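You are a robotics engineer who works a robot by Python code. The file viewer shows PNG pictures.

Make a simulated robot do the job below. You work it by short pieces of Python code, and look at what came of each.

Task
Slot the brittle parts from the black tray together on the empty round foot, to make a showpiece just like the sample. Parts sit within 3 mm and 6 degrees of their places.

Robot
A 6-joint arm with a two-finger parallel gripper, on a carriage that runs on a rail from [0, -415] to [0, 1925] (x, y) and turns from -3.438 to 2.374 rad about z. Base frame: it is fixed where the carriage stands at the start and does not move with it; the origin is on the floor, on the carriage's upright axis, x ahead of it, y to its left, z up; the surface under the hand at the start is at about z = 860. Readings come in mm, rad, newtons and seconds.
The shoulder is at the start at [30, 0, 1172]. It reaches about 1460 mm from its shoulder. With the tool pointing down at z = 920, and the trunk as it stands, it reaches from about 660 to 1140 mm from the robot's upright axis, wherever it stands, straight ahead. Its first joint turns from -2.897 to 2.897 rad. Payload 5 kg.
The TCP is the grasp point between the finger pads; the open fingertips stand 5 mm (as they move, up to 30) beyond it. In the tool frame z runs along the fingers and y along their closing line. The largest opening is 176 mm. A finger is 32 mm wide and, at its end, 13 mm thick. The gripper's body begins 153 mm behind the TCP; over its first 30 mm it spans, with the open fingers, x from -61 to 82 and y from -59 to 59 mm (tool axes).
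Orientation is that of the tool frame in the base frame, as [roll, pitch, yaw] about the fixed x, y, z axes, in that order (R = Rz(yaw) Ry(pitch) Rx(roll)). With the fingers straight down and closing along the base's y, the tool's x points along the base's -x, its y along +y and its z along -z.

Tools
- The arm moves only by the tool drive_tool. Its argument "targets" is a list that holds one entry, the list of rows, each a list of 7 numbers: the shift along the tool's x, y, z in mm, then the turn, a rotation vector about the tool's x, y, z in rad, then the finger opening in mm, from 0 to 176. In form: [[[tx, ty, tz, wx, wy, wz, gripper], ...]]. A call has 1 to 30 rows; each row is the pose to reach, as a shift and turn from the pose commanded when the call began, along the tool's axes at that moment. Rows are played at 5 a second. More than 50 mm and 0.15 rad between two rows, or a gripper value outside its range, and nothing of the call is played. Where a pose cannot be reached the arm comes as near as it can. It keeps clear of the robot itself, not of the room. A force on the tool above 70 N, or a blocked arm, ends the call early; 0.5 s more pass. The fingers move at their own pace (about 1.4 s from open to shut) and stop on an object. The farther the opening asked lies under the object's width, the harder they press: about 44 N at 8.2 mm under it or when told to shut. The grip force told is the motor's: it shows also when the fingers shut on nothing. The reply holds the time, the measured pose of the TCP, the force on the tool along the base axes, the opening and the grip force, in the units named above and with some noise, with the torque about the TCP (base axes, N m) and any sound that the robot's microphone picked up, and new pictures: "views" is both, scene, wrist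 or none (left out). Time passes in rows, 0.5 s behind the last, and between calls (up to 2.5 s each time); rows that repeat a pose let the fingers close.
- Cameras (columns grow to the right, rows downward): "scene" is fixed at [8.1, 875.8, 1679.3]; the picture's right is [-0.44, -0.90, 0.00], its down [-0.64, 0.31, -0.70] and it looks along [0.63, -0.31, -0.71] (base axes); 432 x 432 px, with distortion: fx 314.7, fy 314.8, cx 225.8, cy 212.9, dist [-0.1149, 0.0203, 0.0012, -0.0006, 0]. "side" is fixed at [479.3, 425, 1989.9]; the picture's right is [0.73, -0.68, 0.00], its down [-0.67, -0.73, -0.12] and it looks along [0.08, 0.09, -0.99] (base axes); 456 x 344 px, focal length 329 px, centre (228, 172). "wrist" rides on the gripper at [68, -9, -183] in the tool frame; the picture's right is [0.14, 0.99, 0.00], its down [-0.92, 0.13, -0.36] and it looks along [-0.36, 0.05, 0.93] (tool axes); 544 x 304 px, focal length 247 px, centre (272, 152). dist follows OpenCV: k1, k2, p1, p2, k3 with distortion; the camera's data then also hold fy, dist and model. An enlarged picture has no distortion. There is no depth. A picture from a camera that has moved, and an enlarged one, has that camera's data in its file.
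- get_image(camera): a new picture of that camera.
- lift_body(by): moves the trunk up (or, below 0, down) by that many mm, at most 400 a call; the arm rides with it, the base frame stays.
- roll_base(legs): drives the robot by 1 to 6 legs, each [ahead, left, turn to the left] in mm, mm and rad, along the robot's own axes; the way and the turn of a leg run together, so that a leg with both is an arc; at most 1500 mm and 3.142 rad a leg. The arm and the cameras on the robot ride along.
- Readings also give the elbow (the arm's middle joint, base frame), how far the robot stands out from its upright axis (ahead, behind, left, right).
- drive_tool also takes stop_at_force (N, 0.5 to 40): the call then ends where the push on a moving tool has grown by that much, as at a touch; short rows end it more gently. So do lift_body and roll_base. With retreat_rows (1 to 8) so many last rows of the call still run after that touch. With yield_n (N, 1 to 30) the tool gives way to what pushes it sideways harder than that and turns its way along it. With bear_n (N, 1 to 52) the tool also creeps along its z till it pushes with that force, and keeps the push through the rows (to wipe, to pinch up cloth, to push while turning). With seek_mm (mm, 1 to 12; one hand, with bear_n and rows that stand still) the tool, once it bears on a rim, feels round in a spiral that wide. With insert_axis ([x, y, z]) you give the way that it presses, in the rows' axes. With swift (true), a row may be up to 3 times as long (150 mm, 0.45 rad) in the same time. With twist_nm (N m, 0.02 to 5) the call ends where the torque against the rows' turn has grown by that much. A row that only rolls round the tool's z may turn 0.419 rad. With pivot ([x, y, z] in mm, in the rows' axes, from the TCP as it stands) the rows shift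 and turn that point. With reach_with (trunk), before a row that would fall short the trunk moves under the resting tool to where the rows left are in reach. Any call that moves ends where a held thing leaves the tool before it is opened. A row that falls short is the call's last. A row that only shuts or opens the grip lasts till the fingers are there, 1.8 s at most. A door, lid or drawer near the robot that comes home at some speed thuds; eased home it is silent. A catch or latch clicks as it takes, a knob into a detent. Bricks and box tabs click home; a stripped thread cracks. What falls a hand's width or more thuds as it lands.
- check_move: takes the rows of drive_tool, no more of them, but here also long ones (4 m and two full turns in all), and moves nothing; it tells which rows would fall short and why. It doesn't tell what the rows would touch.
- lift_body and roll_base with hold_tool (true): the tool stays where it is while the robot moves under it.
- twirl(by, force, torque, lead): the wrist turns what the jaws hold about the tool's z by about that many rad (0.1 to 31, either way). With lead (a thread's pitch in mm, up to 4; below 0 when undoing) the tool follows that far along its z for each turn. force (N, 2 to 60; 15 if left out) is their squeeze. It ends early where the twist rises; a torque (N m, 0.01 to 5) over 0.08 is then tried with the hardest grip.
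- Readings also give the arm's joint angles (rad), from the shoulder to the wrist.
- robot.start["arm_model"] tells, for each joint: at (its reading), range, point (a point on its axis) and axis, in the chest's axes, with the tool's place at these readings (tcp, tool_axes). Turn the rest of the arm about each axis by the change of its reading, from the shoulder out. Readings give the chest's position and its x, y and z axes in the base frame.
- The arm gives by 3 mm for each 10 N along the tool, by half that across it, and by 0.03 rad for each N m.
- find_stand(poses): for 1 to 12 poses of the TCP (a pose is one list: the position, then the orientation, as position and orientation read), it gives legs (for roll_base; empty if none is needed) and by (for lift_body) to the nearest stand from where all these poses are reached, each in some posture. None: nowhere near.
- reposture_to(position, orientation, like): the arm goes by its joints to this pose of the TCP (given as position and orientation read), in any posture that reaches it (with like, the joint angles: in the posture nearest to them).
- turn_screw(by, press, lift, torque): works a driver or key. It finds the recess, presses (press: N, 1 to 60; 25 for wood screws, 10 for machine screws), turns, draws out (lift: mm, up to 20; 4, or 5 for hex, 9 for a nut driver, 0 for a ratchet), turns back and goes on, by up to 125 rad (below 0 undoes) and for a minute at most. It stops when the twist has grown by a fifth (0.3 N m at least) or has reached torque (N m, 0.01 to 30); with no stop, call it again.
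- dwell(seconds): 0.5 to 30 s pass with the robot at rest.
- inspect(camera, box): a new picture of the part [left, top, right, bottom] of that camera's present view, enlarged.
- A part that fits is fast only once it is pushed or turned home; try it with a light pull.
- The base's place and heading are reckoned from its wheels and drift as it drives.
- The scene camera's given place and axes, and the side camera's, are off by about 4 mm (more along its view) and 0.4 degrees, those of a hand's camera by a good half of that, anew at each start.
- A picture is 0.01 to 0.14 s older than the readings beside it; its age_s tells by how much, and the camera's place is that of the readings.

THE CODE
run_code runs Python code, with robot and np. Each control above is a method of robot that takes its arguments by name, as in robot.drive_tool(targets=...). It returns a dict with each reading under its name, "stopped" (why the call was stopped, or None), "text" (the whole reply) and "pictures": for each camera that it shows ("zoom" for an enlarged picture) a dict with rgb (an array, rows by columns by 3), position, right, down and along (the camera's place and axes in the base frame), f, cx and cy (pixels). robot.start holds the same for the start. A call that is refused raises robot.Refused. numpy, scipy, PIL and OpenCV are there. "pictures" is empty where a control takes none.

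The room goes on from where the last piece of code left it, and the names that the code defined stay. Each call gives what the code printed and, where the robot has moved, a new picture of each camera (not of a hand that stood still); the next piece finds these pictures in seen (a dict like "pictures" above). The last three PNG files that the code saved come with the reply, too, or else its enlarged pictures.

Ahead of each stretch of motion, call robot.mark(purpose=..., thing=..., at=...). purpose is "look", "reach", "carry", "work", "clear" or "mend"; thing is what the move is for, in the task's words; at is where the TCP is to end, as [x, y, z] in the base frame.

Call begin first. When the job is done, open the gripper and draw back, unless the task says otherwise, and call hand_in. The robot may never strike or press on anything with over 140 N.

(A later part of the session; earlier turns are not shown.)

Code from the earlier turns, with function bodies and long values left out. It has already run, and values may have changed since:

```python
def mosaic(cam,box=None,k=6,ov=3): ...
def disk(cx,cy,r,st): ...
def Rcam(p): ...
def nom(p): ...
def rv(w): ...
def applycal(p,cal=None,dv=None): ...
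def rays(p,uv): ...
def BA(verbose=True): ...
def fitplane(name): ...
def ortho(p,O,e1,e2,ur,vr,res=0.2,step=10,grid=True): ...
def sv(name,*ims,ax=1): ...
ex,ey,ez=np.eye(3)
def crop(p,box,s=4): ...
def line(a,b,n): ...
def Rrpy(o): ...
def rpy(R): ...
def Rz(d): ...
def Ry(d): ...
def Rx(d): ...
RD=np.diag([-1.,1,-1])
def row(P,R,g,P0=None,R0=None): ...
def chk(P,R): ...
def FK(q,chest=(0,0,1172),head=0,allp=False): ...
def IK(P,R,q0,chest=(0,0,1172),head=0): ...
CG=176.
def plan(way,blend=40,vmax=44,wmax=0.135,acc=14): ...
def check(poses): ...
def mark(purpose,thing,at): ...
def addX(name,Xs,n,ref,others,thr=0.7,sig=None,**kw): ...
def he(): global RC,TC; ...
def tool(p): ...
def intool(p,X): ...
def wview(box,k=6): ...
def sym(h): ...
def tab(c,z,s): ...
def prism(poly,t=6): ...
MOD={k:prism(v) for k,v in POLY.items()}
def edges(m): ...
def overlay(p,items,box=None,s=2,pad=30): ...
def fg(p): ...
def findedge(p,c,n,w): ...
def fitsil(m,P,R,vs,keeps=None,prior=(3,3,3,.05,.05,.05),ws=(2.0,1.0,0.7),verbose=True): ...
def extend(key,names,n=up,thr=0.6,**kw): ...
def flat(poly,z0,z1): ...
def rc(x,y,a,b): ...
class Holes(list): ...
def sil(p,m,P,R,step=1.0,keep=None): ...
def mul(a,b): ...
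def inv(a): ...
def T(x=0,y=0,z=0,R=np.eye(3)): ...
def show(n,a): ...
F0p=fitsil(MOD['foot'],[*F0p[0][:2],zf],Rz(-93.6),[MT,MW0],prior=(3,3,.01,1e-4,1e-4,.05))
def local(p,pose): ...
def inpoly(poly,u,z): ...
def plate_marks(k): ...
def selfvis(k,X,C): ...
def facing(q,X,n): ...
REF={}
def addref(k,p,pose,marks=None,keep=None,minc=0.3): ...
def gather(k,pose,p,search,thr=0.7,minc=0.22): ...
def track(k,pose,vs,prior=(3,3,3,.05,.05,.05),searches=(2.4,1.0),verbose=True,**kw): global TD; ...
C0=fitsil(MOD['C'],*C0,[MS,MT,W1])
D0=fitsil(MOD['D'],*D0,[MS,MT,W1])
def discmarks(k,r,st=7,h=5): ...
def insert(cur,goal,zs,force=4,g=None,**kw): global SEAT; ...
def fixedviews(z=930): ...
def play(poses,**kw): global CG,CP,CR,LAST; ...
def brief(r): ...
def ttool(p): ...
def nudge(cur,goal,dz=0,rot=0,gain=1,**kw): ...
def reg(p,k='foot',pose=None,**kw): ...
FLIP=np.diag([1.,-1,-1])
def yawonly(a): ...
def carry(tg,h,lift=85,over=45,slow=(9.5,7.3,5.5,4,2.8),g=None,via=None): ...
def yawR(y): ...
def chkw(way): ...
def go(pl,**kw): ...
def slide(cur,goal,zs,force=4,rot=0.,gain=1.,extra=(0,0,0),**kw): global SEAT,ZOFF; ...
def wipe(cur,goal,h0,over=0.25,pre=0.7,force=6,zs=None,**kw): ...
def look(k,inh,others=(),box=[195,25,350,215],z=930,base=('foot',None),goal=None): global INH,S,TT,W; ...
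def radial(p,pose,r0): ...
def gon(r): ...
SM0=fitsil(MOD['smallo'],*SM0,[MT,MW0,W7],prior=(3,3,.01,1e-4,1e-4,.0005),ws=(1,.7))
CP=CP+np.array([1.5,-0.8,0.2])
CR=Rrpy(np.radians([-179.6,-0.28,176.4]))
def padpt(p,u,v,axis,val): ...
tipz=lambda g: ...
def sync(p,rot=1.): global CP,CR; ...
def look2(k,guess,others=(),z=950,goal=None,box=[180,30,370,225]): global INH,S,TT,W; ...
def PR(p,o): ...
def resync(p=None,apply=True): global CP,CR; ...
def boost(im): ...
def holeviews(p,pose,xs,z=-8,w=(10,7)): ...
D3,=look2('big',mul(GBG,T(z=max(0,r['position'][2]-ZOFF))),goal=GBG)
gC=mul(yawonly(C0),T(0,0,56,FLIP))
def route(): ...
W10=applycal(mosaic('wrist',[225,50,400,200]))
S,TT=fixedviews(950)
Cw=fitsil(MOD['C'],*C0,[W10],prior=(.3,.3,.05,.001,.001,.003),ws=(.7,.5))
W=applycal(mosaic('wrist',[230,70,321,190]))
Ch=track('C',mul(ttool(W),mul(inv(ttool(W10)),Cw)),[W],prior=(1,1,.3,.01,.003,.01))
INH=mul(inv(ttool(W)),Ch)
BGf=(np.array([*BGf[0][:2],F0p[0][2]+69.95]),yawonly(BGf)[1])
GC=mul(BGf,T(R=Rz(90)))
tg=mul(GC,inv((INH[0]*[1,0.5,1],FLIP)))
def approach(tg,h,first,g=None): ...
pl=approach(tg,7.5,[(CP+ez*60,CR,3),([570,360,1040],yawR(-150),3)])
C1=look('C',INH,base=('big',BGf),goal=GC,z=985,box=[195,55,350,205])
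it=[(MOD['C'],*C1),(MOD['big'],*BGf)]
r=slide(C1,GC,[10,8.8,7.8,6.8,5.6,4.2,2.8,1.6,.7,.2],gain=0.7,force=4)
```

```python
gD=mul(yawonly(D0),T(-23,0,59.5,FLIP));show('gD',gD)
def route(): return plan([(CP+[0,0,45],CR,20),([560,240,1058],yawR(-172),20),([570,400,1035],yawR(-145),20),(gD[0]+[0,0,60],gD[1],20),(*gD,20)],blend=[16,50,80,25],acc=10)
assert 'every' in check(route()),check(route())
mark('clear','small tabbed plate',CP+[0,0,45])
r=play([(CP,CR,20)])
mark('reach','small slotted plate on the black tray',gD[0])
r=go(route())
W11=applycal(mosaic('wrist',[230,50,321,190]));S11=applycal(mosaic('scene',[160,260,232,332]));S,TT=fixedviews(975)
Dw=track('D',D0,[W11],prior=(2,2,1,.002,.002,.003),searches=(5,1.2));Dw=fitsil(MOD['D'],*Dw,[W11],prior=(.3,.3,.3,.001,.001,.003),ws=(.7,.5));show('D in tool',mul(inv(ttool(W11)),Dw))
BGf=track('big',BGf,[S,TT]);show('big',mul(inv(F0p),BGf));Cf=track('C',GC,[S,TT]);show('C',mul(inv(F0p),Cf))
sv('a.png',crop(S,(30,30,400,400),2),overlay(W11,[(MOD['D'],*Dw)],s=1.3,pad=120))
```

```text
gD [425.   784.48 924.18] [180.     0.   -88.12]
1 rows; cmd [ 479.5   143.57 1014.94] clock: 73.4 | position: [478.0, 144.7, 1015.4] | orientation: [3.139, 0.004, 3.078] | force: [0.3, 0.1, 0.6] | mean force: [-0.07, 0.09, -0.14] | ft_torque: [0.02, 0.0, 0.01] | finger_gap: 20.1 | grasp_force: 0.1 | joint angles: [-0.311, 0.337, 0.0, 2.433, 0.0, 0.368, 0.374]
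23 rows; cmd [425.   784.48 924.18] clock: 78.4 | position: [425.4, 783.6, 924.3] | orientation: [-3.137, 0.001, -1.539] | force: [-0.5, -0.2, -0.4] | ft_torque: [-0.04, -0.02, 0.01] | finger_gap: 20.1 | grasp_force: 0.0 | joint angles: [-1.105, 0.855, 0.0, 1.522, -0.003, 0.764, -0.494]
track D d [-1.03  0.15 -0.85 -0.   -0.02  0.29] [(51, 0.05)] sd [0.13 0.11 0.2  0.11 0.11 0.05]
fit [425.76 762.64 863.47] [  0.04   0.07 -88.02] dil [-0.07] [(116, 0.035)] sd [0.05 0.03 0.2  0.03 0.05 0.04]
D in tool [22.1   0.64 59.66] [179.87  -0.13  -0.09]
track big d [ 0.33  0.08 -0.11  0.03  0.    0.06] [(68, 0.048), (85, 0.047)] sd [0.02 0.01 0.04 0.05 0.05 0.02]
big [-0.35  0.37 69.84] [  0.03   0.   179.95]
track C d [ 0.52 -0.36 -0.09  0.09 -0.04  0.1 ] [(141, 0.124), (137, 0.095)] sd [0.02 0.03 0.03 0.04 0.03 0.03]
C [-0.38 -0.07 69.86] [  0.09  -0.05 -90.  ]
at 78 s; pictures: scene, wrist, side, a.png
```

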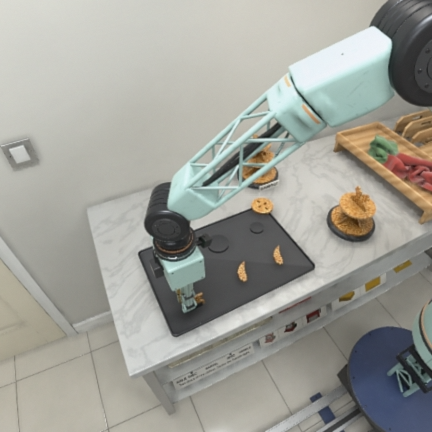

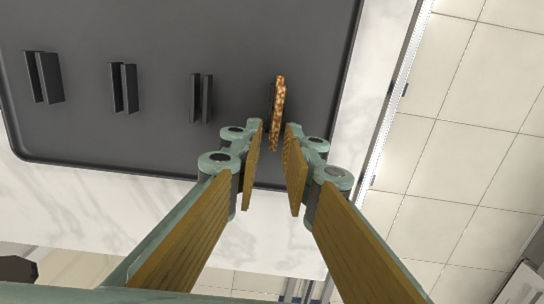

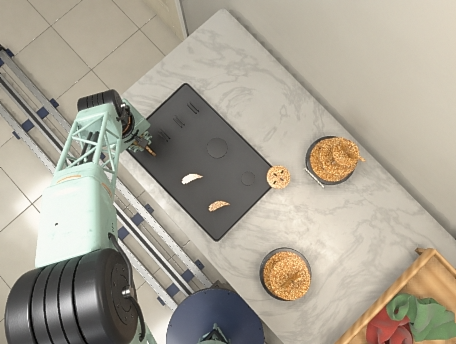

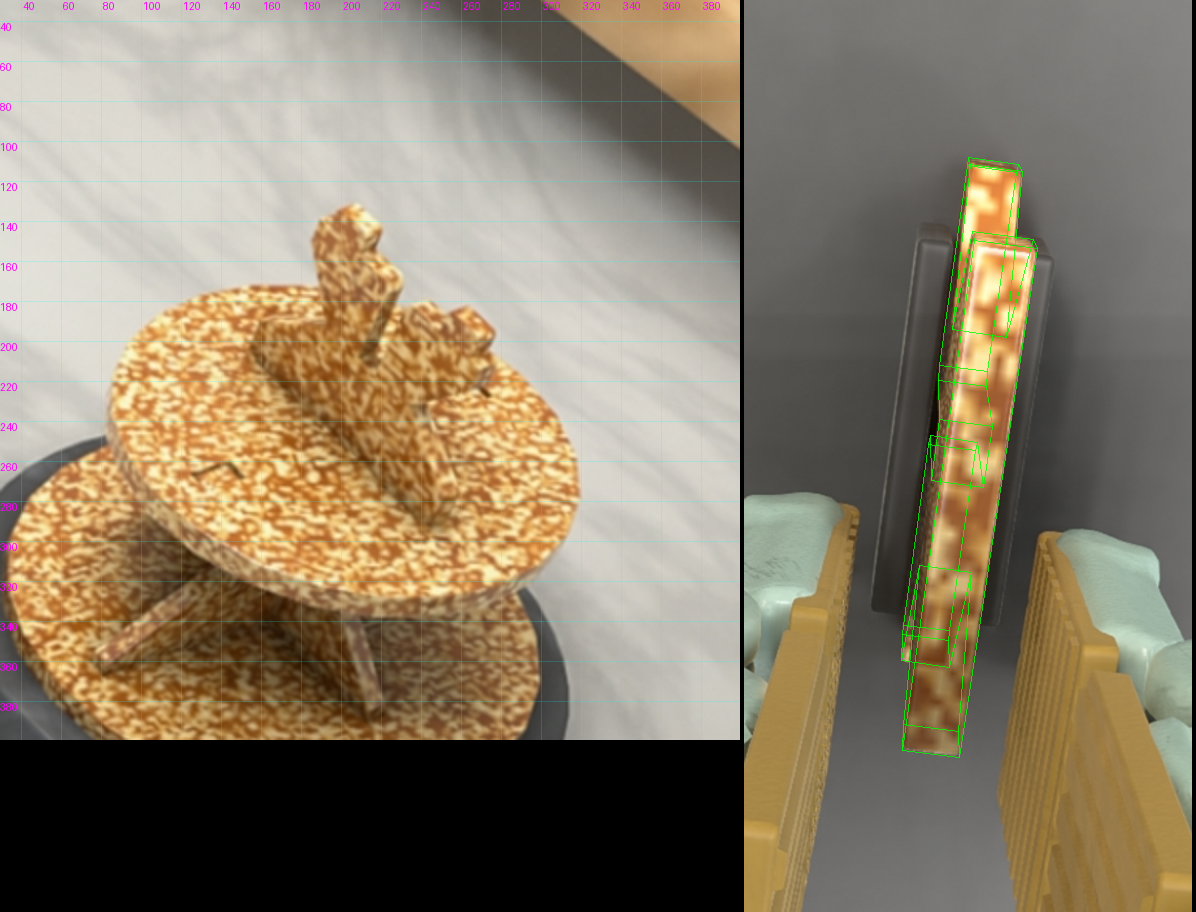

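```python
print(addref('D',W11,Dw))
r=play([(CP,CR,3)]);assert r['finger_gap']>4.5
W=applycal(mosaic('wrist',[230,60,321,160]));Dh=track('D',mul(ttool(W),mul(inv(ttool(W11)),Dw)),[W],prior=(1,1,.3,.01,.003,.01));INH=mul(inv(ttool(W)),Dh);show('in hand',INH)
GD=mul(yawonly(Cf),T(z=.1,R=Rz(90)));tg=mul(GD,inv((INH[0]*[1,0.5,1],FLIP)));show('seat',tg)
pl=approach(tg,54,[(CP+ez*55,CR,3),([565,330,1072],tg[1],3)])
mark('carry','small slotted plate across the small tabbed plate',tg[0])
r=go(pl)
E1,Cf=look('D',INH,[('C',Cf)],base=('big',BGf),goal=GD,z=1005,box=[195,35,350,185]);resync(W)
it=[(MOD['D'],*E1),(MOD['C'],*Cf)]
sv('a.png',overlay(W,it,s=1.2),overlay(S,it,s=3))
```

```text
16
1 rows; cmd [425.   784.48 924.18] clock: 79.1 | position: [425.4, 783.6, 924.3] | orientation: [-3.137, 0.001, -1.539] | force: [-0.5, 0.2, -0.5] | mean force: [0.04, 0.05, 0.07] | ft_torque: [-0.01, -0.01, 0.0] | finger_gap: 5.9 | grasp_force: 42.0 | joint angles: [-1.105, 0.853, 0.0, 1.522, -0.003, 0.764, -0.494]
track D d [ 0.12  0.08  0.12 -0.6  -0.09  0.04] [(51, 0.071)] sd [0.07 0.09 0.19 0.09 0.08 0.09]
in hand [22.23  0.57 59.55] [179.27  -0.05  -0.13]
seat [ 480.46  166.18 1017.94] [-180.      0.    -93.59]
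27 rows; cmd [ 480.46  166.18 1074.74] clock: 84.7 | position: [480.6, 167.1, 1074.4] | orientation: [3.139, 0.001, -1.631] | force: [0.2, 0.5, -0.3] | ft_torque: [0.0, 0.02, -0.03] | finger_gap: 5.9 | grasp_force: 42.2 | joint angles: [-0.356, 0.25, 0.0, 2.361, 0.0, 0.532, -1.155]
track big d [ 0.13  0.5  -0.78 -0.09  0.03  0.01] [(65, 0.022)] sd [0.01 0.01 0.08 0.09 0.09 0.02]
track D d [ 0.05  0.15 -0.44  0.27 -0.15 -0.03] [(52, 0.072), 0, 0] sd [0.08 0.09 0.24 0.09 0.09 0.08]
D in foot [ -1.06   0.07 126.81] [-0.49 -0.13  0.23]
track C d [ 0.04 -0.   -0.08 -0.15  0.08 -0.06] [(50, 0.105), (84, 0.101), (10, 0.269)] sd [0.02 0.03 0.02 0.03 0.03 0.03]
C in foot [-0.38 -0.1  69.78] [ -0.06   0.04 -90.07]
cmd [ 480.46  166.18 1074.74] [-180.      0.    -93.59]
true [ 480.75  166.93 1075.22] [179.97  -0.03 -93.45]
in hand [22.27  0.42 59.99] [179.54   0.1   -0.1 ]
>>> vs goal [-0.68  0.13 56.85] [-0.49 -0.13  0.24]
resync [-0.01  0.    0.01] [0.09 0.2  0.15] last res [-0.2  -0.54 -0.34  0.02 -0.03 -0.13]
at 85 s; pictures: scene, wrist, side, a.png
```

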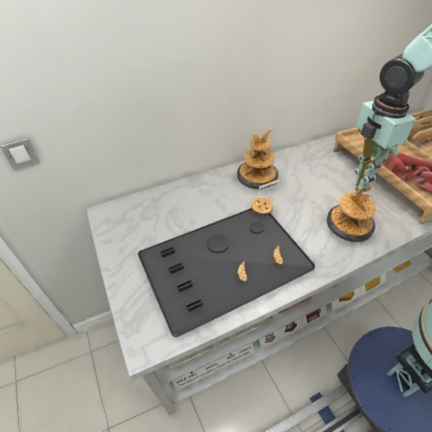

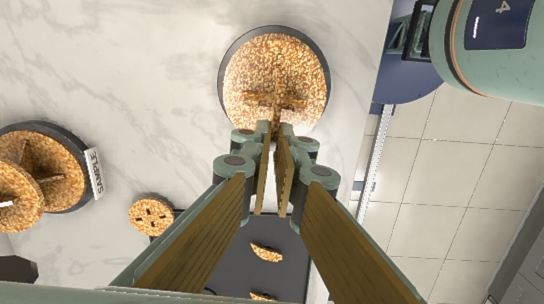

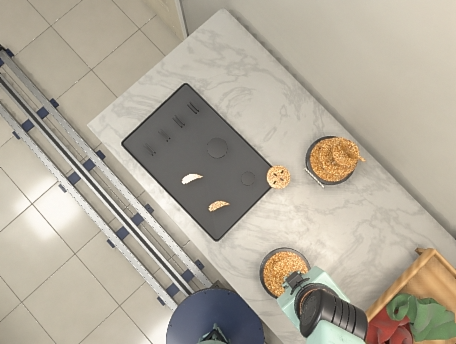

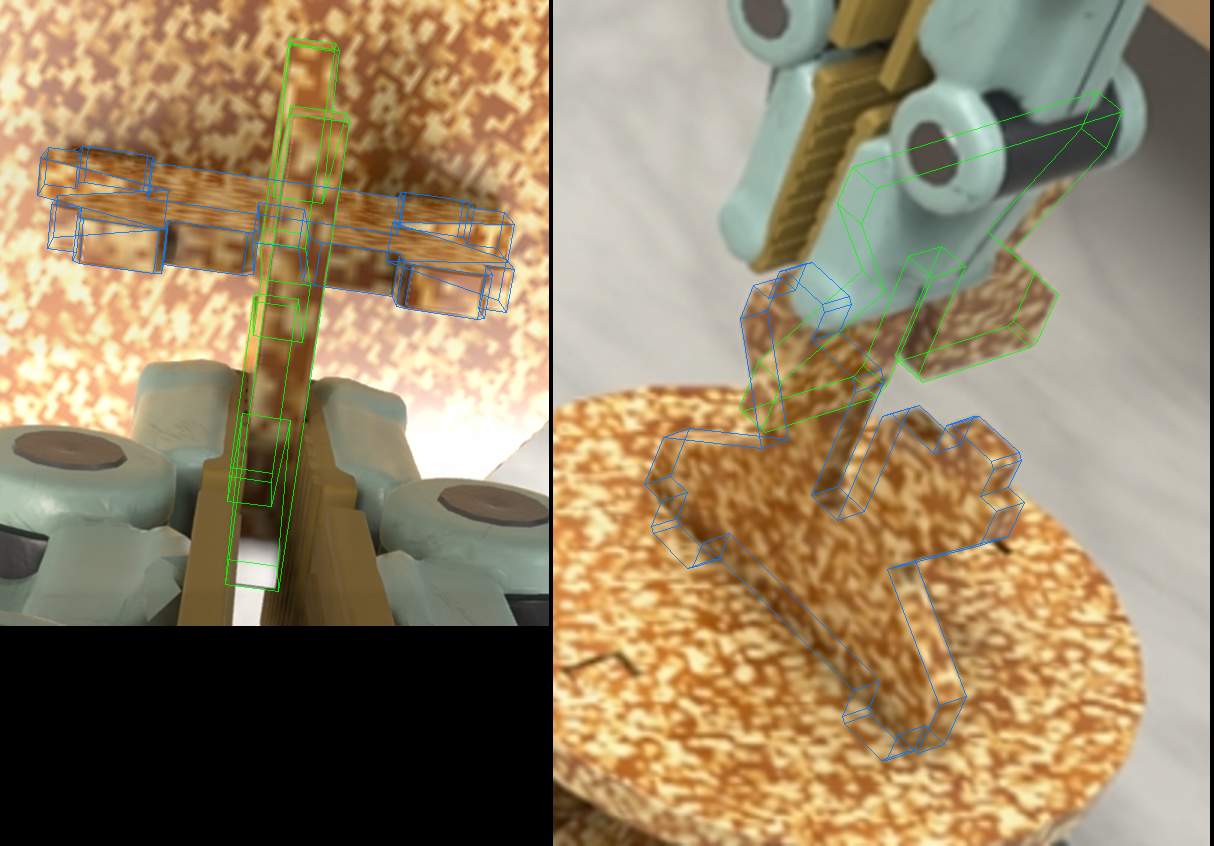

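```python
r=slide(E1,GD,[55.5,54.2,53,51.6,50,47.5]+list(np.arange(44,7,-4.4))+[5.5,3.2,1.6,.7,.2],gain=0.65,force=4)
E2,Cf=look('D',INH,[('C',Cf)],base=('big',BGf),goal=GD,z=980,box=[195,35,350,185]);BGf=track('big',BGf,[S,TT])
sv('a.png',crop(S,(30,30,400,400),2),crop(W,(150,100,800,750),1.1))
```

```text
20 rows; cmd [ 480.44  165.95 1018.23] clock: 89.0 | position: [480.8, 166.7, 1018.7] | orientation: [3.141, 0.001, -1.631] | force: [0.1, 0.4, -0.1] | ft_torque: [0.02, -0.01, 0.01] | finger_gap: 5.9 | grasp_force: 42.1 | joint angles: [-0.354, 0.34, 0.0, 2.41, 0.0, 0.391, -1.157]
track big d [ 0.31  0.39  0.9  -0.02  0.    0.09] [(49, 0.02)] sd [0.01 0.01 0.08 0.09 0.1  0.02]
track D d [ 0.02  0.09  0.02  0.12 -0.02 -0.01] [(52, 0.063), 0, 0] sd [0.08 0.09 0.23 0.09 0.09 0.08]
D in foot [-0.12 -0.12 70.11] [-0.35 -0.12  0.22]
track C d [-0.59  0.03  0.12  0.    0.1   0.11] [(55, 0.113), (39, 0.221), (1, 0.536)] sd [0.03 0.03 0.04 0.04 0.03 0.04]
C in foot [-0.35  0.49 69.9 ] [ -0.06   0.14 -89.96]
cmd [ 480.44  165.95 1018.23] [180.    -0.01 -93.58]
true [ 480.4   166.   1018.51] [179.99  -0.   -93.45]
in hand [22.29  0.32 59.97] [179.66   0.12  -0.09]
>>> vs goal [ 0.26 -0.05  0.15] [-0.35 -0.12  0.23]
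track big d [ 0.09 -0.06  0.09  0.03 -0.07 -0.01] [(60, 0.04), (27, 0.036)] sd [0.03 0.03 0.04 0.06 0.06 0.04]
at 89 s; pictures: scene, wrist, side, a.png
```

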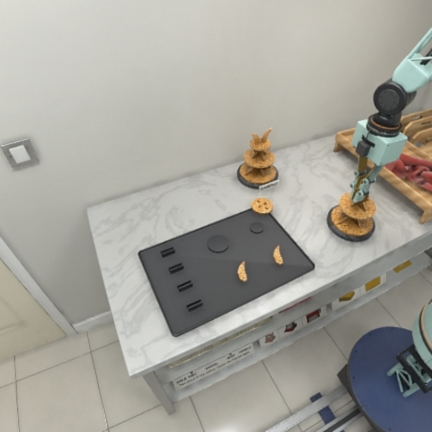

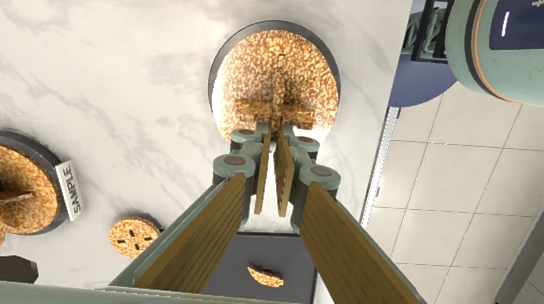

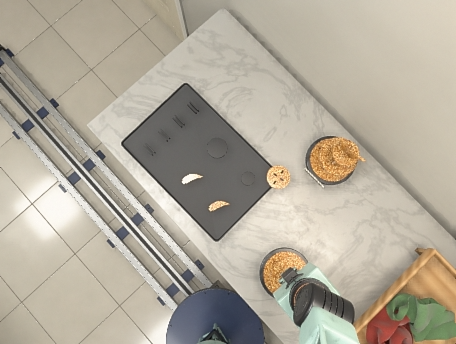

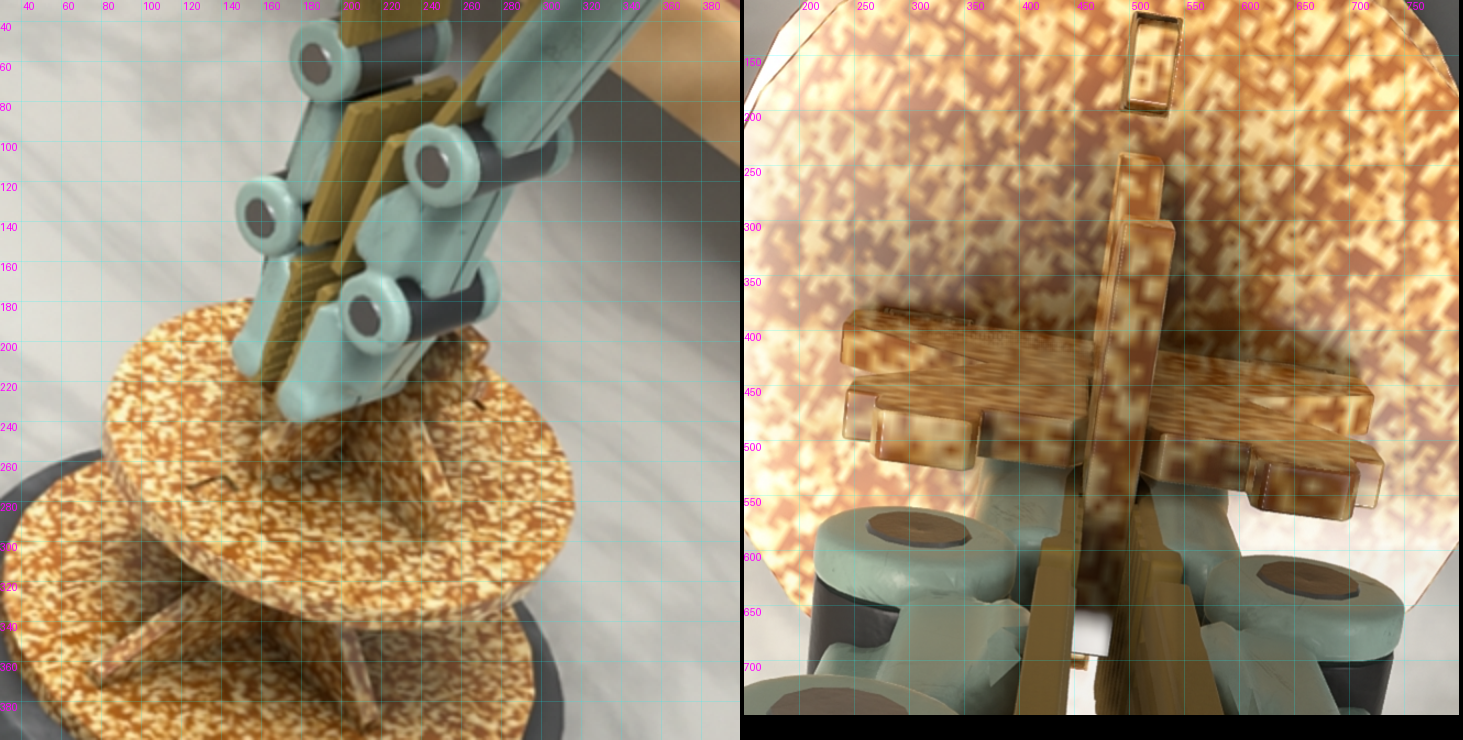

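```python
resync(W)
gS=mul(mul(SM0,T(R=Rz(22.5))),T(0,0,-9.5+25.1,RD));show('gS',gS)
def route():
    pl=plan([(CP+[0,0,42],CR,20),(CP+[50,60,42],Rz(-12)@CR,45),(gS[0]+[0,0,60],gS[1],93),(*gS,93)],blend=[14,30,25],acc=9)
    return pl
assert 'every' in check(route()),check(route())
print(np.array([[*p[0],p[2]] for p in route()]).round(0))
mark('clear','small slotted plate',CP+[0,0,42])
r=play([(CP,CR,18)])
mark('reach','small disc on the black tray',gS[0])
r=go(route())
W12=applycal(mosaic('wrist',[190,80,360,200]));S12=applycal(mosaic('scene',[226,165,298,237]));S,TT=fixedviews(985)
reg(W12,'small',SM0);show('small in tool',mul(inv(ttool(W12)),SM0));resync(W12)
Sw=fitsil(MOD['smallo'],*SM0,[W12],prior=(1,1,.01,1e-4,1e-4,.01),ws=(.7,.5));show('outline',mul(inv(SM0),Sw))
Sh=fitsil(MOD['small'],*SM0,[W12],prior=(1,1,.01,1e-4,1e-4,.01),ws=(.5,.4));show('holes',mul(inv(SM0),Sh))
BGf=track('big',BGf,[S,TT],prior=(3,3,.1,.05,.05,.05));show('big',mul(inv(F0p),BGf));Cf=track('C',Cf,[S,TT],prior=(3,3,.1,.05,.05,.05));show('C',mul(inv(F0p),Cf));Df=track('D',E2,[S,TT],prior=(3,3,.1,.05,.05,.05));show('D',mul(inv(F0p),Df))
sv('a.png',crop(S,(30,30,400,400),1.5),overlay(W12,[(MOD['small'],*Sh),(MOD['smallo'],*Sh)],s=1.1,pad=100),crop(S12,(60,60,400,400),1.5))
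```

```text
resync [-0. -0.  0.] [-0.    0.01  0.06] last res [ 0.04 -0.04 -0.22 -0.01 -0.01 -0.13]
gS [684.02 390.18 895.99] [-180.     -0.   -146.55]
[[ 480.  166. 1024.    5.]
 [ 480.  166. 1039.   11.]
 [ 483.  169. 1057.   20.]
 [ 501.  191. 1060.   30.]
 [ 527.  221. 1058.   43.]
 [ 553.  250. 1045.   52.]
 [ 578.  277. 1028.   60.]
 [ 604.  305. 1010.   68.]
 [ 630.  332.  993.   76.]
 [ 655.  360.  975.   84.]
 [ 677.  383.  958.   91.]
 [ 684.  390.  934.   93.]
 [ 684.  390.  913.   93.]
 [ 684.  390.  900.   93.]
 [ 684.  390.  896.   93.]]
1 rows; cmd [ 480.44  165.96 1018.29] clock: 89.8 | position: [480.7, 166.6, 1018.5] | orientation: [3.141, 0.001, -1.631] | force: [0.1, 0.5, -0.3] | mean force: [0.13, 0.05, 0.08] | ft_torque: [0.01, -0.01, -0.03] | finger_gap: 18.1 | grasp_force: 0.0 | joint angles: [-0.354, 0.34, 0.0, 2.41, 0.0, 0.391, -1.157]
15 rows; cmd [684.02 390.18 895.99] clock: 93.1 | position: [683.6, 391.0, 895.8] | orientation: [-3.141, -0.001, -2.558] | force: [0.3, -0.6, 0.1] | ft_torque: [-0.01, -0.01, 0.02] | finger_gap: 91.5 | grasp_force: 0.0 | joint angles: [-0.539, 0.764, 0.0, 1.838, 0.0, 0.538, -0.044]
track small d [-0.32 -0.2  -1.   -0.06 -0.08 -0.04] [(53, 0.029)] sd [0.03 0.02 0.1  0.09 0.09 0.03]
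small in tool [ 0.62 -0.27 16.32] [-179.93    0.01 -157.55]
resync [ 0.   -0.02  0.01] [0.09 0.12 0.19] last res [-0.28 -0.47 -0.52  0.07 -0.02  0.05]
fit [683.98 390.14 880.39] [-0.    0.   11.09] dil [-0.07] [(260, 0.024)] sd [0.01 0.01 0.01 0.01 0.01 0.14]
outline [-0.04 -0.03 -0.  ] [-0.    0.    0.14]
fit [684.05 390.1  880.39] [-0.    0.   11.02] dil [-0.01] [(42, 0.012)] sd [0.03 0.04 0.01 0.01 0.01 0.13]
holes [ 0.02 -0.08 -0.  ] [-0.   -0.    0.07]
track big d [-0.01  0.02  0.03  0.01  0.01 -0.01] [(61, 0.044), (11, 0.037)] sd [0.04 0.03 0.05 0.06 0.06 0.04]
big [-0.43  0.41 69.96] [  0.07  -0.06 179.93]
track C d [ 0.03  0.07 -0.04  0.24 -0.15 -0.04] [(111, 0.123), 0] sd [0.09 0.11 0.1  0.07 0.05 0.06]
C [-0.29  0.46 69.86] [  0.18  -0.01 -90.  ]
track D d [-0.91 -0.11 -0.    0.21  0.19  0.03] [(85, 0.058), 0] sd [0.14 0.21 0.1  0.21 0.09 0.09]
D [-1.04 -0.23 70.1 ] [-0.14  0.06  0.25]
at 93 s; pictures: scene, wrist, side, a.png
```

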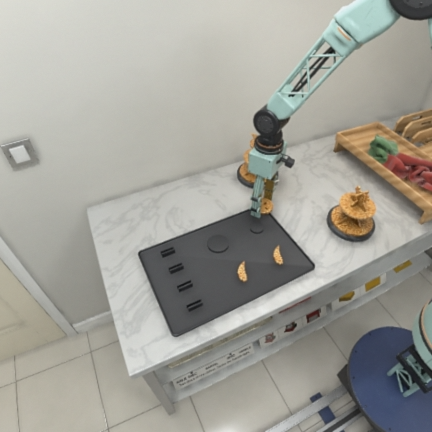

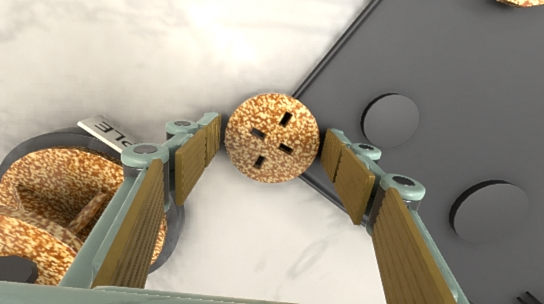

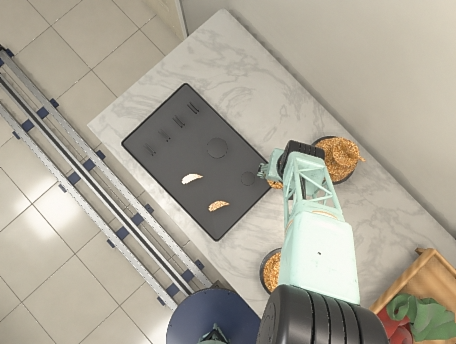

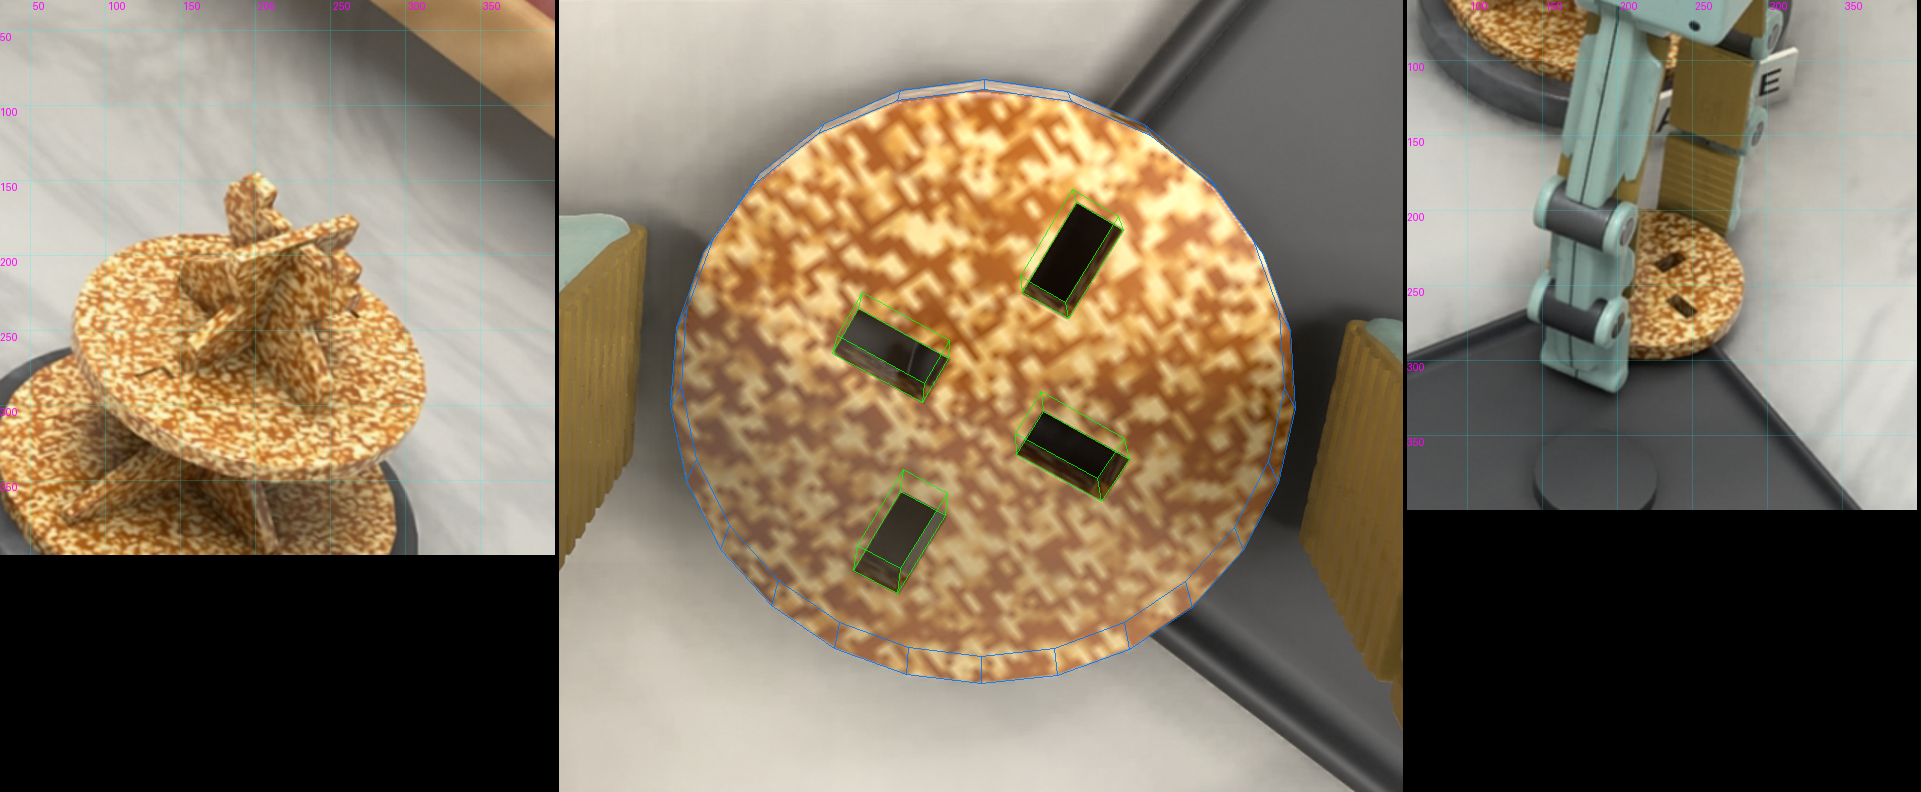

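```python
SM0=(0.5*(Sh[0]+Sw[0]),Sh[1]);REF['small']=[];print(addref('small',W12,SM0,discmarks('small',39,6,4)))
r=play([(CP,CR,75.8)]);assert 77<r['finger_gap']<81
W=applycal(mosaic('wrist',[220,90,325,188]));g_s=track('small',mul(ttool(W),mul(inv(ttool(W12)),SM0)),[W]);INH=mul(inv(ttool(W)),g_s);show('in hand',INH)
print(r['grasp_force']);assert r['grasp_force']>7
GS=mul(F0p,T(-0.4,0.3,132,Rz(90)));tg=mul(GS,inv(INH));show('seat',tg)
pl=plan([(CP+[0,0,60],CR,CG),(tg[0]+[55,65,48],tg[1],CG),(tg[0]+ez*42,tg[1],CG),(tg[0]+ez*20,tg[1],CG)],blend=[30,30,11],acc=9)+[(tg[0]+ez*(7.5+z),tg[1],CG) for z in(9.5,7.3,5.3,3.5,2)]
print(np.array([p[0] for p in pl]).round(0))
mark('carry','small disc onto the tabs of the upper cross',tg[0])
r=go(pl)
G1,BGf=look2('small',mul(GS,T(z=9.5)),[('big',BGf)],goal=GS,z=1000,box=[200,40,345,190]);resync(W)
sv('a.png',*holeviews(W,G1,[(-22,0),(22,0)],z=GS[0][2]-.5-G1[0][2]),crop(S,(40,40,400,400),1.3))
```

```text
53
1 rows; cmd [684.11 390.3  896.18] clock: 93.9 | position: [683.4, 391.0, 896.3] | orientation: [-3.141, 0.001, -2.558] | force: [0.3, 0.0, -0.4] | mean force: [-0.29, 0.25, 0.16] | ft_torque: [0.01, 0.04, -0.01] | finger_gap: 79.5 | grasp_force: 10.9 | joint angles: [-0.539, 0.764, 0.0, 1.84, -0.002, 0.538, -0.044]
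track small d [ 0.    0.37  0.57  0.13  0.15 -0.02] [(53, 0.016)] sd [0.03 0.02 0.11 0.14 0.14 0.03]
in hand [ 0.52  0.02 15.75] [-179.8    -0.14 -157.6 ]
10.9
seat [ 479.61  144.22 1036.18] [-179.76    0.06 -161.18]
[[ 684.  390.  902.]
 [ 684.  390.  917.]
 [ 683.  389.  939.]
 [ 674.  378.  963.]
 [ 653.  352.  983.]
 [ 629.  324. 1003.]
 [ 605.  295. 1023.]
 [ 582.  267. 1044.]
 [ 558.  238. 1064.]
 [ 534.  209. 1080.]
 [ 510.  180. 1081.]
 [ 490.  157. 1079.]
 [ 480.  145. 1073.]
 [ 480.  144. 1060.]
 [ 480.  144. 1056.]
 [ 480.  144. 1053.]
 [ 480.  144. 1051.]
 [ 480.  144. 1049.]
 [ 480.  144. 1047.]
 [ 480.  144. 1046.]]
20 rows; cmd [ 479.61  144.22 1045.68] clock: 98.2 | position: [479.6, 145.5, 1045.2] | orientation: [-3.139, 0.002, -2.812] | force: [-0.1, 0.1, -1.3] | ft_torque: [0.01, 0.02, 0.02] | finger_gap: 79.5 | grasp_force: 10.9 | joint angles: [-0.316, 0.288, 0.0, 2.407, -0.009, 0.443, -0.003]
track small d [ 0.07  1.09 -1.18 -0.1   0.12 -0.16] [(20, 0.043), (6, 0.028)] sd [0.06 0.1  0.17 0.2  0.23 0.1 ]
track small d [-1.58  1.47 -0.16  0.03 -0.08  0.13] [(41, 0.031)] sd [0.04 0.02 0.12 0.09 0.09 0.03]
track big d [ 0.06  0.06  0.08  0.06  0.04 -0.06] [(20, 0.073), (60, 0.086), (28, 0.062)] sd [0.02 0.01 0.03 0.05 0.06 0.02]
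big in foot [-0.48  0.36 70.04] [  0.13  -0.02 179.88]
cmd [ 479.61  144.22 1045.68] [-179.76    0.06 -161.18]
true [ 479.78  145.33 1044.4 ] [-179.73    0.07 -161.35]
in hand [ 0.55  0.01 15.65] [-179.87   -0.28 -157.6 ]
>>> vs goal [0.07 1.09 8.32] [-0.1   0.12 -0.16]
resync [ 0.01 -0.   -0.01] [ 0.01  0.16 -0.2 ] last res [-0.16 -0.95  1.08  0.04  0.02  0.16]
at 98 s; pictures: scene, wrist, side, a.png
```

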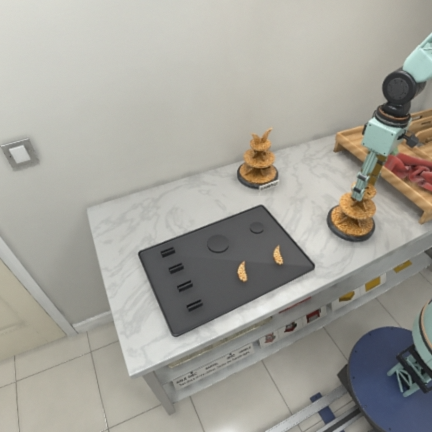

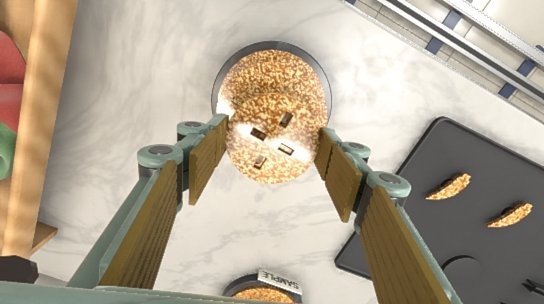

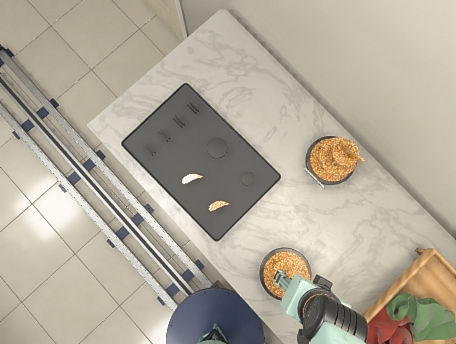

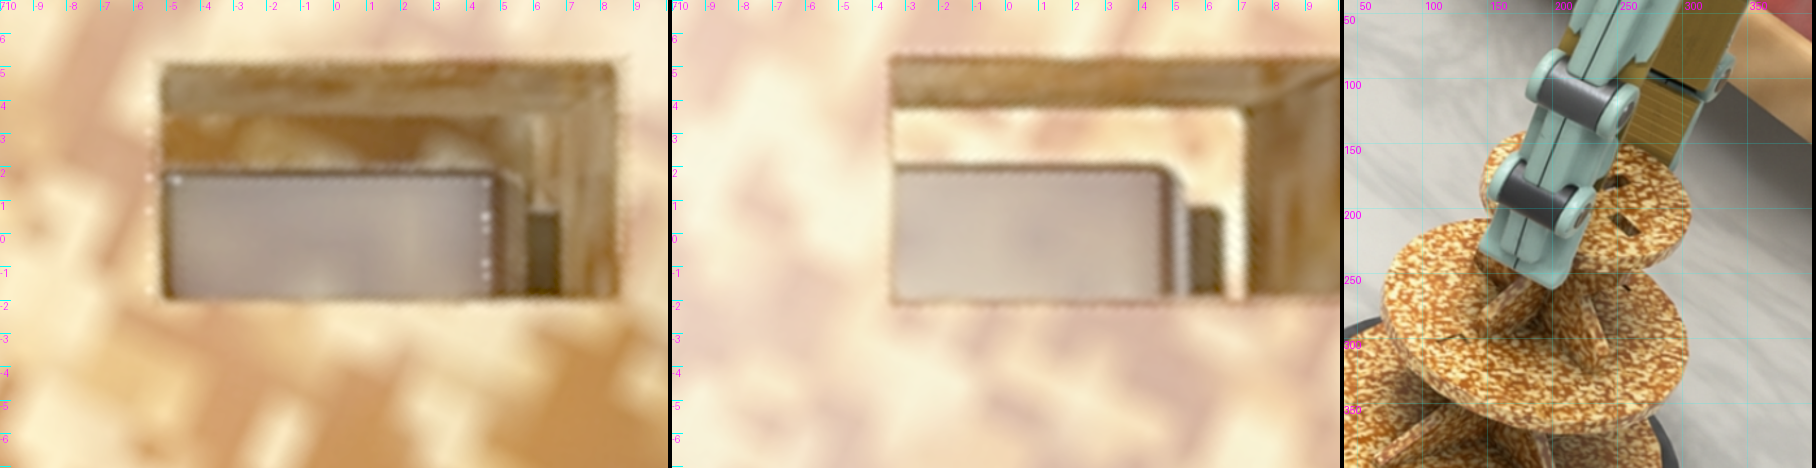

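```python
r=slide(G1,GS,[8.2,8.0,7.8],gain=0.8,force=3)
G2,=look2('small',mul(GS,T(z=7.8)),goal=GS,z=1000,box=[220,90,325,188])
sv('a.png',*holeviews(W,G2,[(-22,0),(22,0)],z=GS[0][2]-.5-G2[0][2]))
```

```text
3 rows; cmd [ 479.51  143.51 1044.96] clock: 99.0 | position: [478.8, 144.0, 1044.7] | orientation: [-3.138, 0.003, -2.815] | force: [0.0, 0.2, -1.3] | ft_torque: [0.0, 0.03, 0.0] | finger_gap: 79.5 | grasp_force: 10.8 | joint angles: [-0.314, 0.288, 0.0, 2.409, -0.009, 0.442, -0.005]
track small d [-0.36 -0.04 -0.06 -0.14  0.12 -0.16] [(20, 0.033), (7, 0.044)] sd [0.06 0.1  0.17 0.2  0.22 0.1 ]
track small d [ 0.11  1.39  1.61  0.04 -0.1   0.11] [(41, 0.03)] sd [0.04 0.02 0.11 0.09 0.09 0.03]
cmd [ 479.51  143.51 1044.96] [-179.77    0.06 -161.19]
true [ 479.29  144.23 1043.79] [-179.72    0.09 -161.34]
in hand [ 0.57  0.01 15.62] [-179.92   -0.31 -157.6 ]
>>> vs goal [-0.36 -0.04  7.74] [-0.14  0.12 -0.16]
at 99 s; pictures: scene, wrist, side, a.png
```

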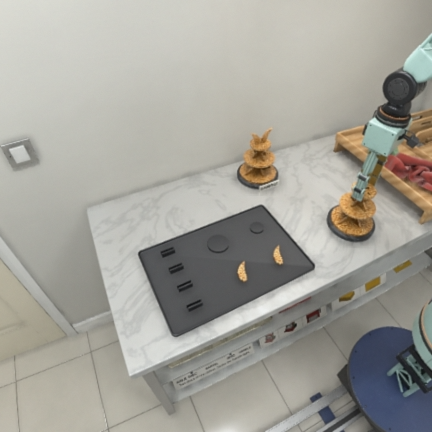

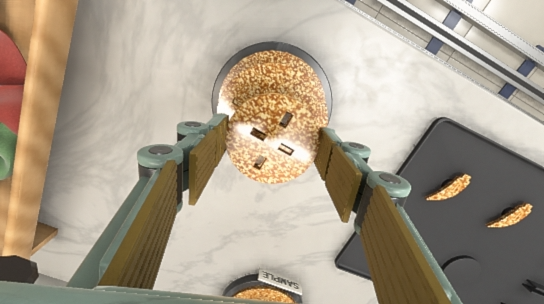

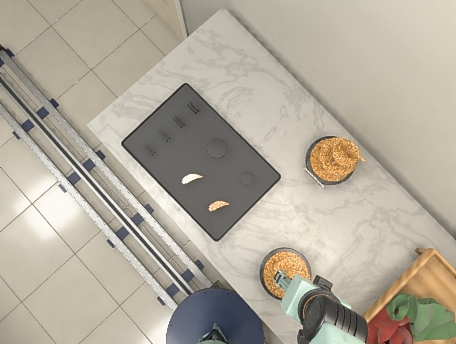

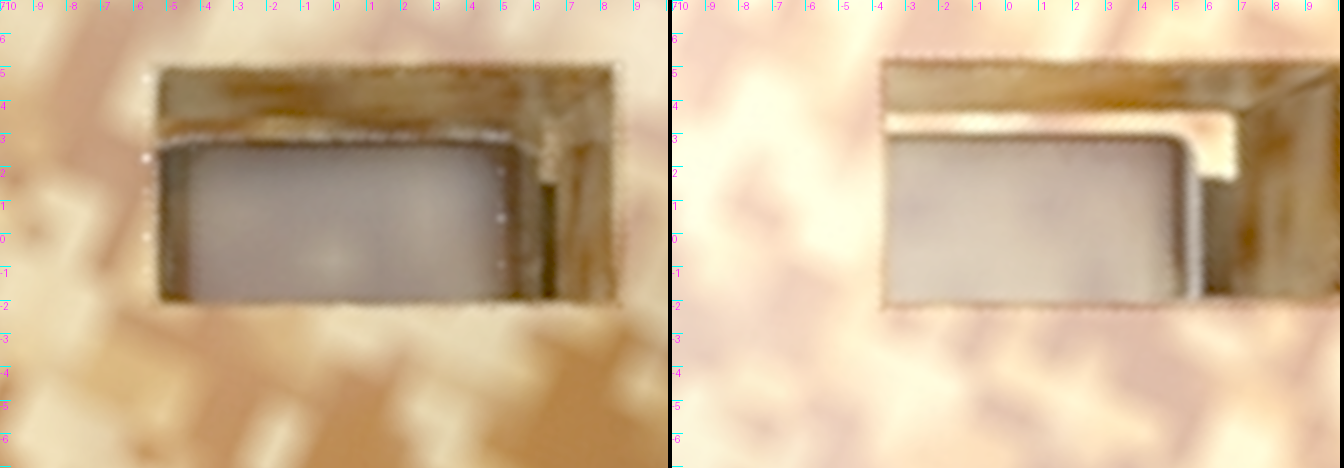

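```python
r=slide(G2,GS,[6.9,5.8,4.5,3.1,1.8,.9,.3],gain=0,force=3.5)
G3,=look2('small',mul(GS,T(z=max(0,r['position'][2]-ZOFF))),goal=GS,z=1000,box=[220,90,325,188])
sv('a.png',*holeviews(W,G3,[(-22,0),(22,0)],z=0),crop(S,(40,40,400,400),1.3))
```

```text
7 rows; cmd [ 479.51  143.51 1043.4 ] clock: 100.1 | position: [478.8, 143.7, 1043.4] | orientation: [-3.138, 0.003, -2.815] | force: [0.1, -0.9, -0.5] | ft_torque: [-0.01, 0.01, 0.01] | finger_gap: 79.5 | grasp_force: 11.0 | joint angles: [-0.312, 0.29, 0.0, 2.407, -0.009, 0.442, -0.007] | stopped in row 3: the force on the tool changed by as much as was asked; the commanded pose now lies on the row's line, as far along as the tool got
track small d [ 0.72 -0.41  0.58 -0.1  -0.01 -0.17] [(20, 0.037), (6, 0.048)] sd [0.06 0.1  0.17 0.2  0.23 0.1 ]
track small d [-0.61  1.77  0.72  0.02 -0.09  0.15] [(42, 0.028)] sd [0.03 0.02 0.11 0.09 0.09 0.03]
cmd [ 479.51  143.51 1043.4 ] [-179.77    0.06 -161.19]
true [ 480.36  143.81 1043.08] [-179.69    0.03 -161.35]
in hand [ 0.58  0.01 15.63] [-179.83   -0.13 -157.6 ]
>>> vs goal [ 0.72 -0.41  7.02] [-0.1  -0.01 -0.17]
at 100 s; pictures: scene, wrist, side, a.png
```

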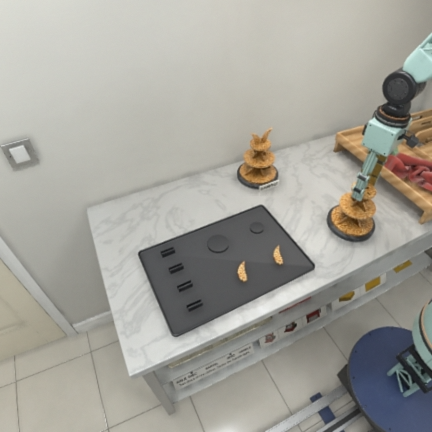

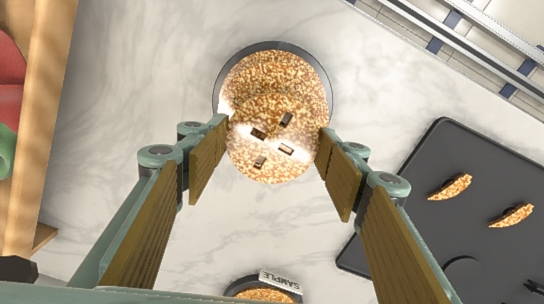

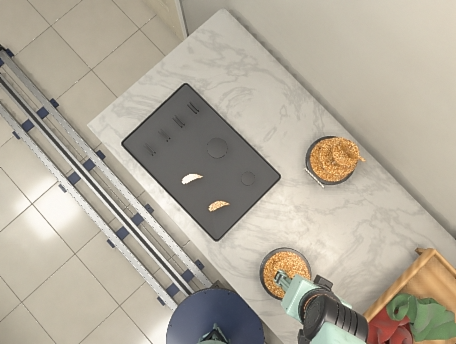

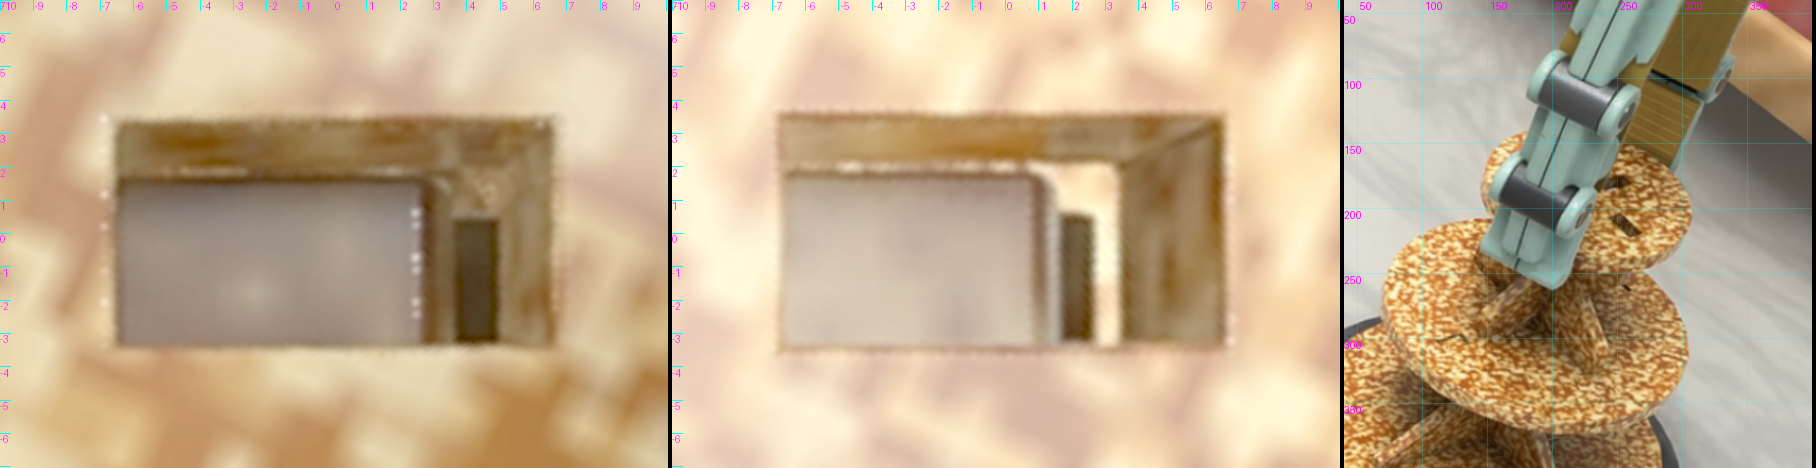

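```python
r=slide(G3,GS,[7.0,6.7,6.1,5.2,4.1,2.9,1.7,.9,.3],gain=0.95,force=4)
G4,=look2('small',mul(GS,T(z=max(0,r['position'][2]-ZOFF))),goal=GS,z=1000,box=[220,90,325,188])
sv('a.png',*holeviews(W,G4,[(-22,0),(22,0)],z=0),crop(S,(40,40,400,400),1.3))
```

```text
9 rows; cmd [ 478.85  143.94 1036.68] clock: 102.2 | position: [479.2, 143.8, 1037.0] | orientation: [-3.137, 0.002, -2.814] | force: [0.6, -0.3, -0.9] | ft_torque: [-0.05, 0.02, 0.01] | finger_gap: 79.5 | grasp_force: 11.6 | joint angles: [-0.312, 0.3, 0.0, 2.416, -0.01, 0.424, -0.005]
track small d [-0.36 -0.31  0.34 -0.25  0.15 -0.23] [(20, 0.051), (6, 0.086)] sd [0.06 0.1  0.18 0.21 0.23 0.1 ]
track small d [ 0.41  1.15  0.79  0.07 -0.16  0.16] [(43, 0.036)] sd [0.04 0.02 0.11 0.09 0.09 0.03]
cmd [ 478.85  143.94 1036.68] [-179.77    0.06 -161.19]
true [ 479.33  144.   1036.89] [-179.67    0.02 -161.41]
in hand [ 0.62  0.01 15.51] [-179.95   -0.28 -157.6 ]
>>> vs goal [-0.36 -0.31  0.96] [-0.25  0.15 -0.23]
at 102 s; pictures: scene, wrist, side, a.png
```

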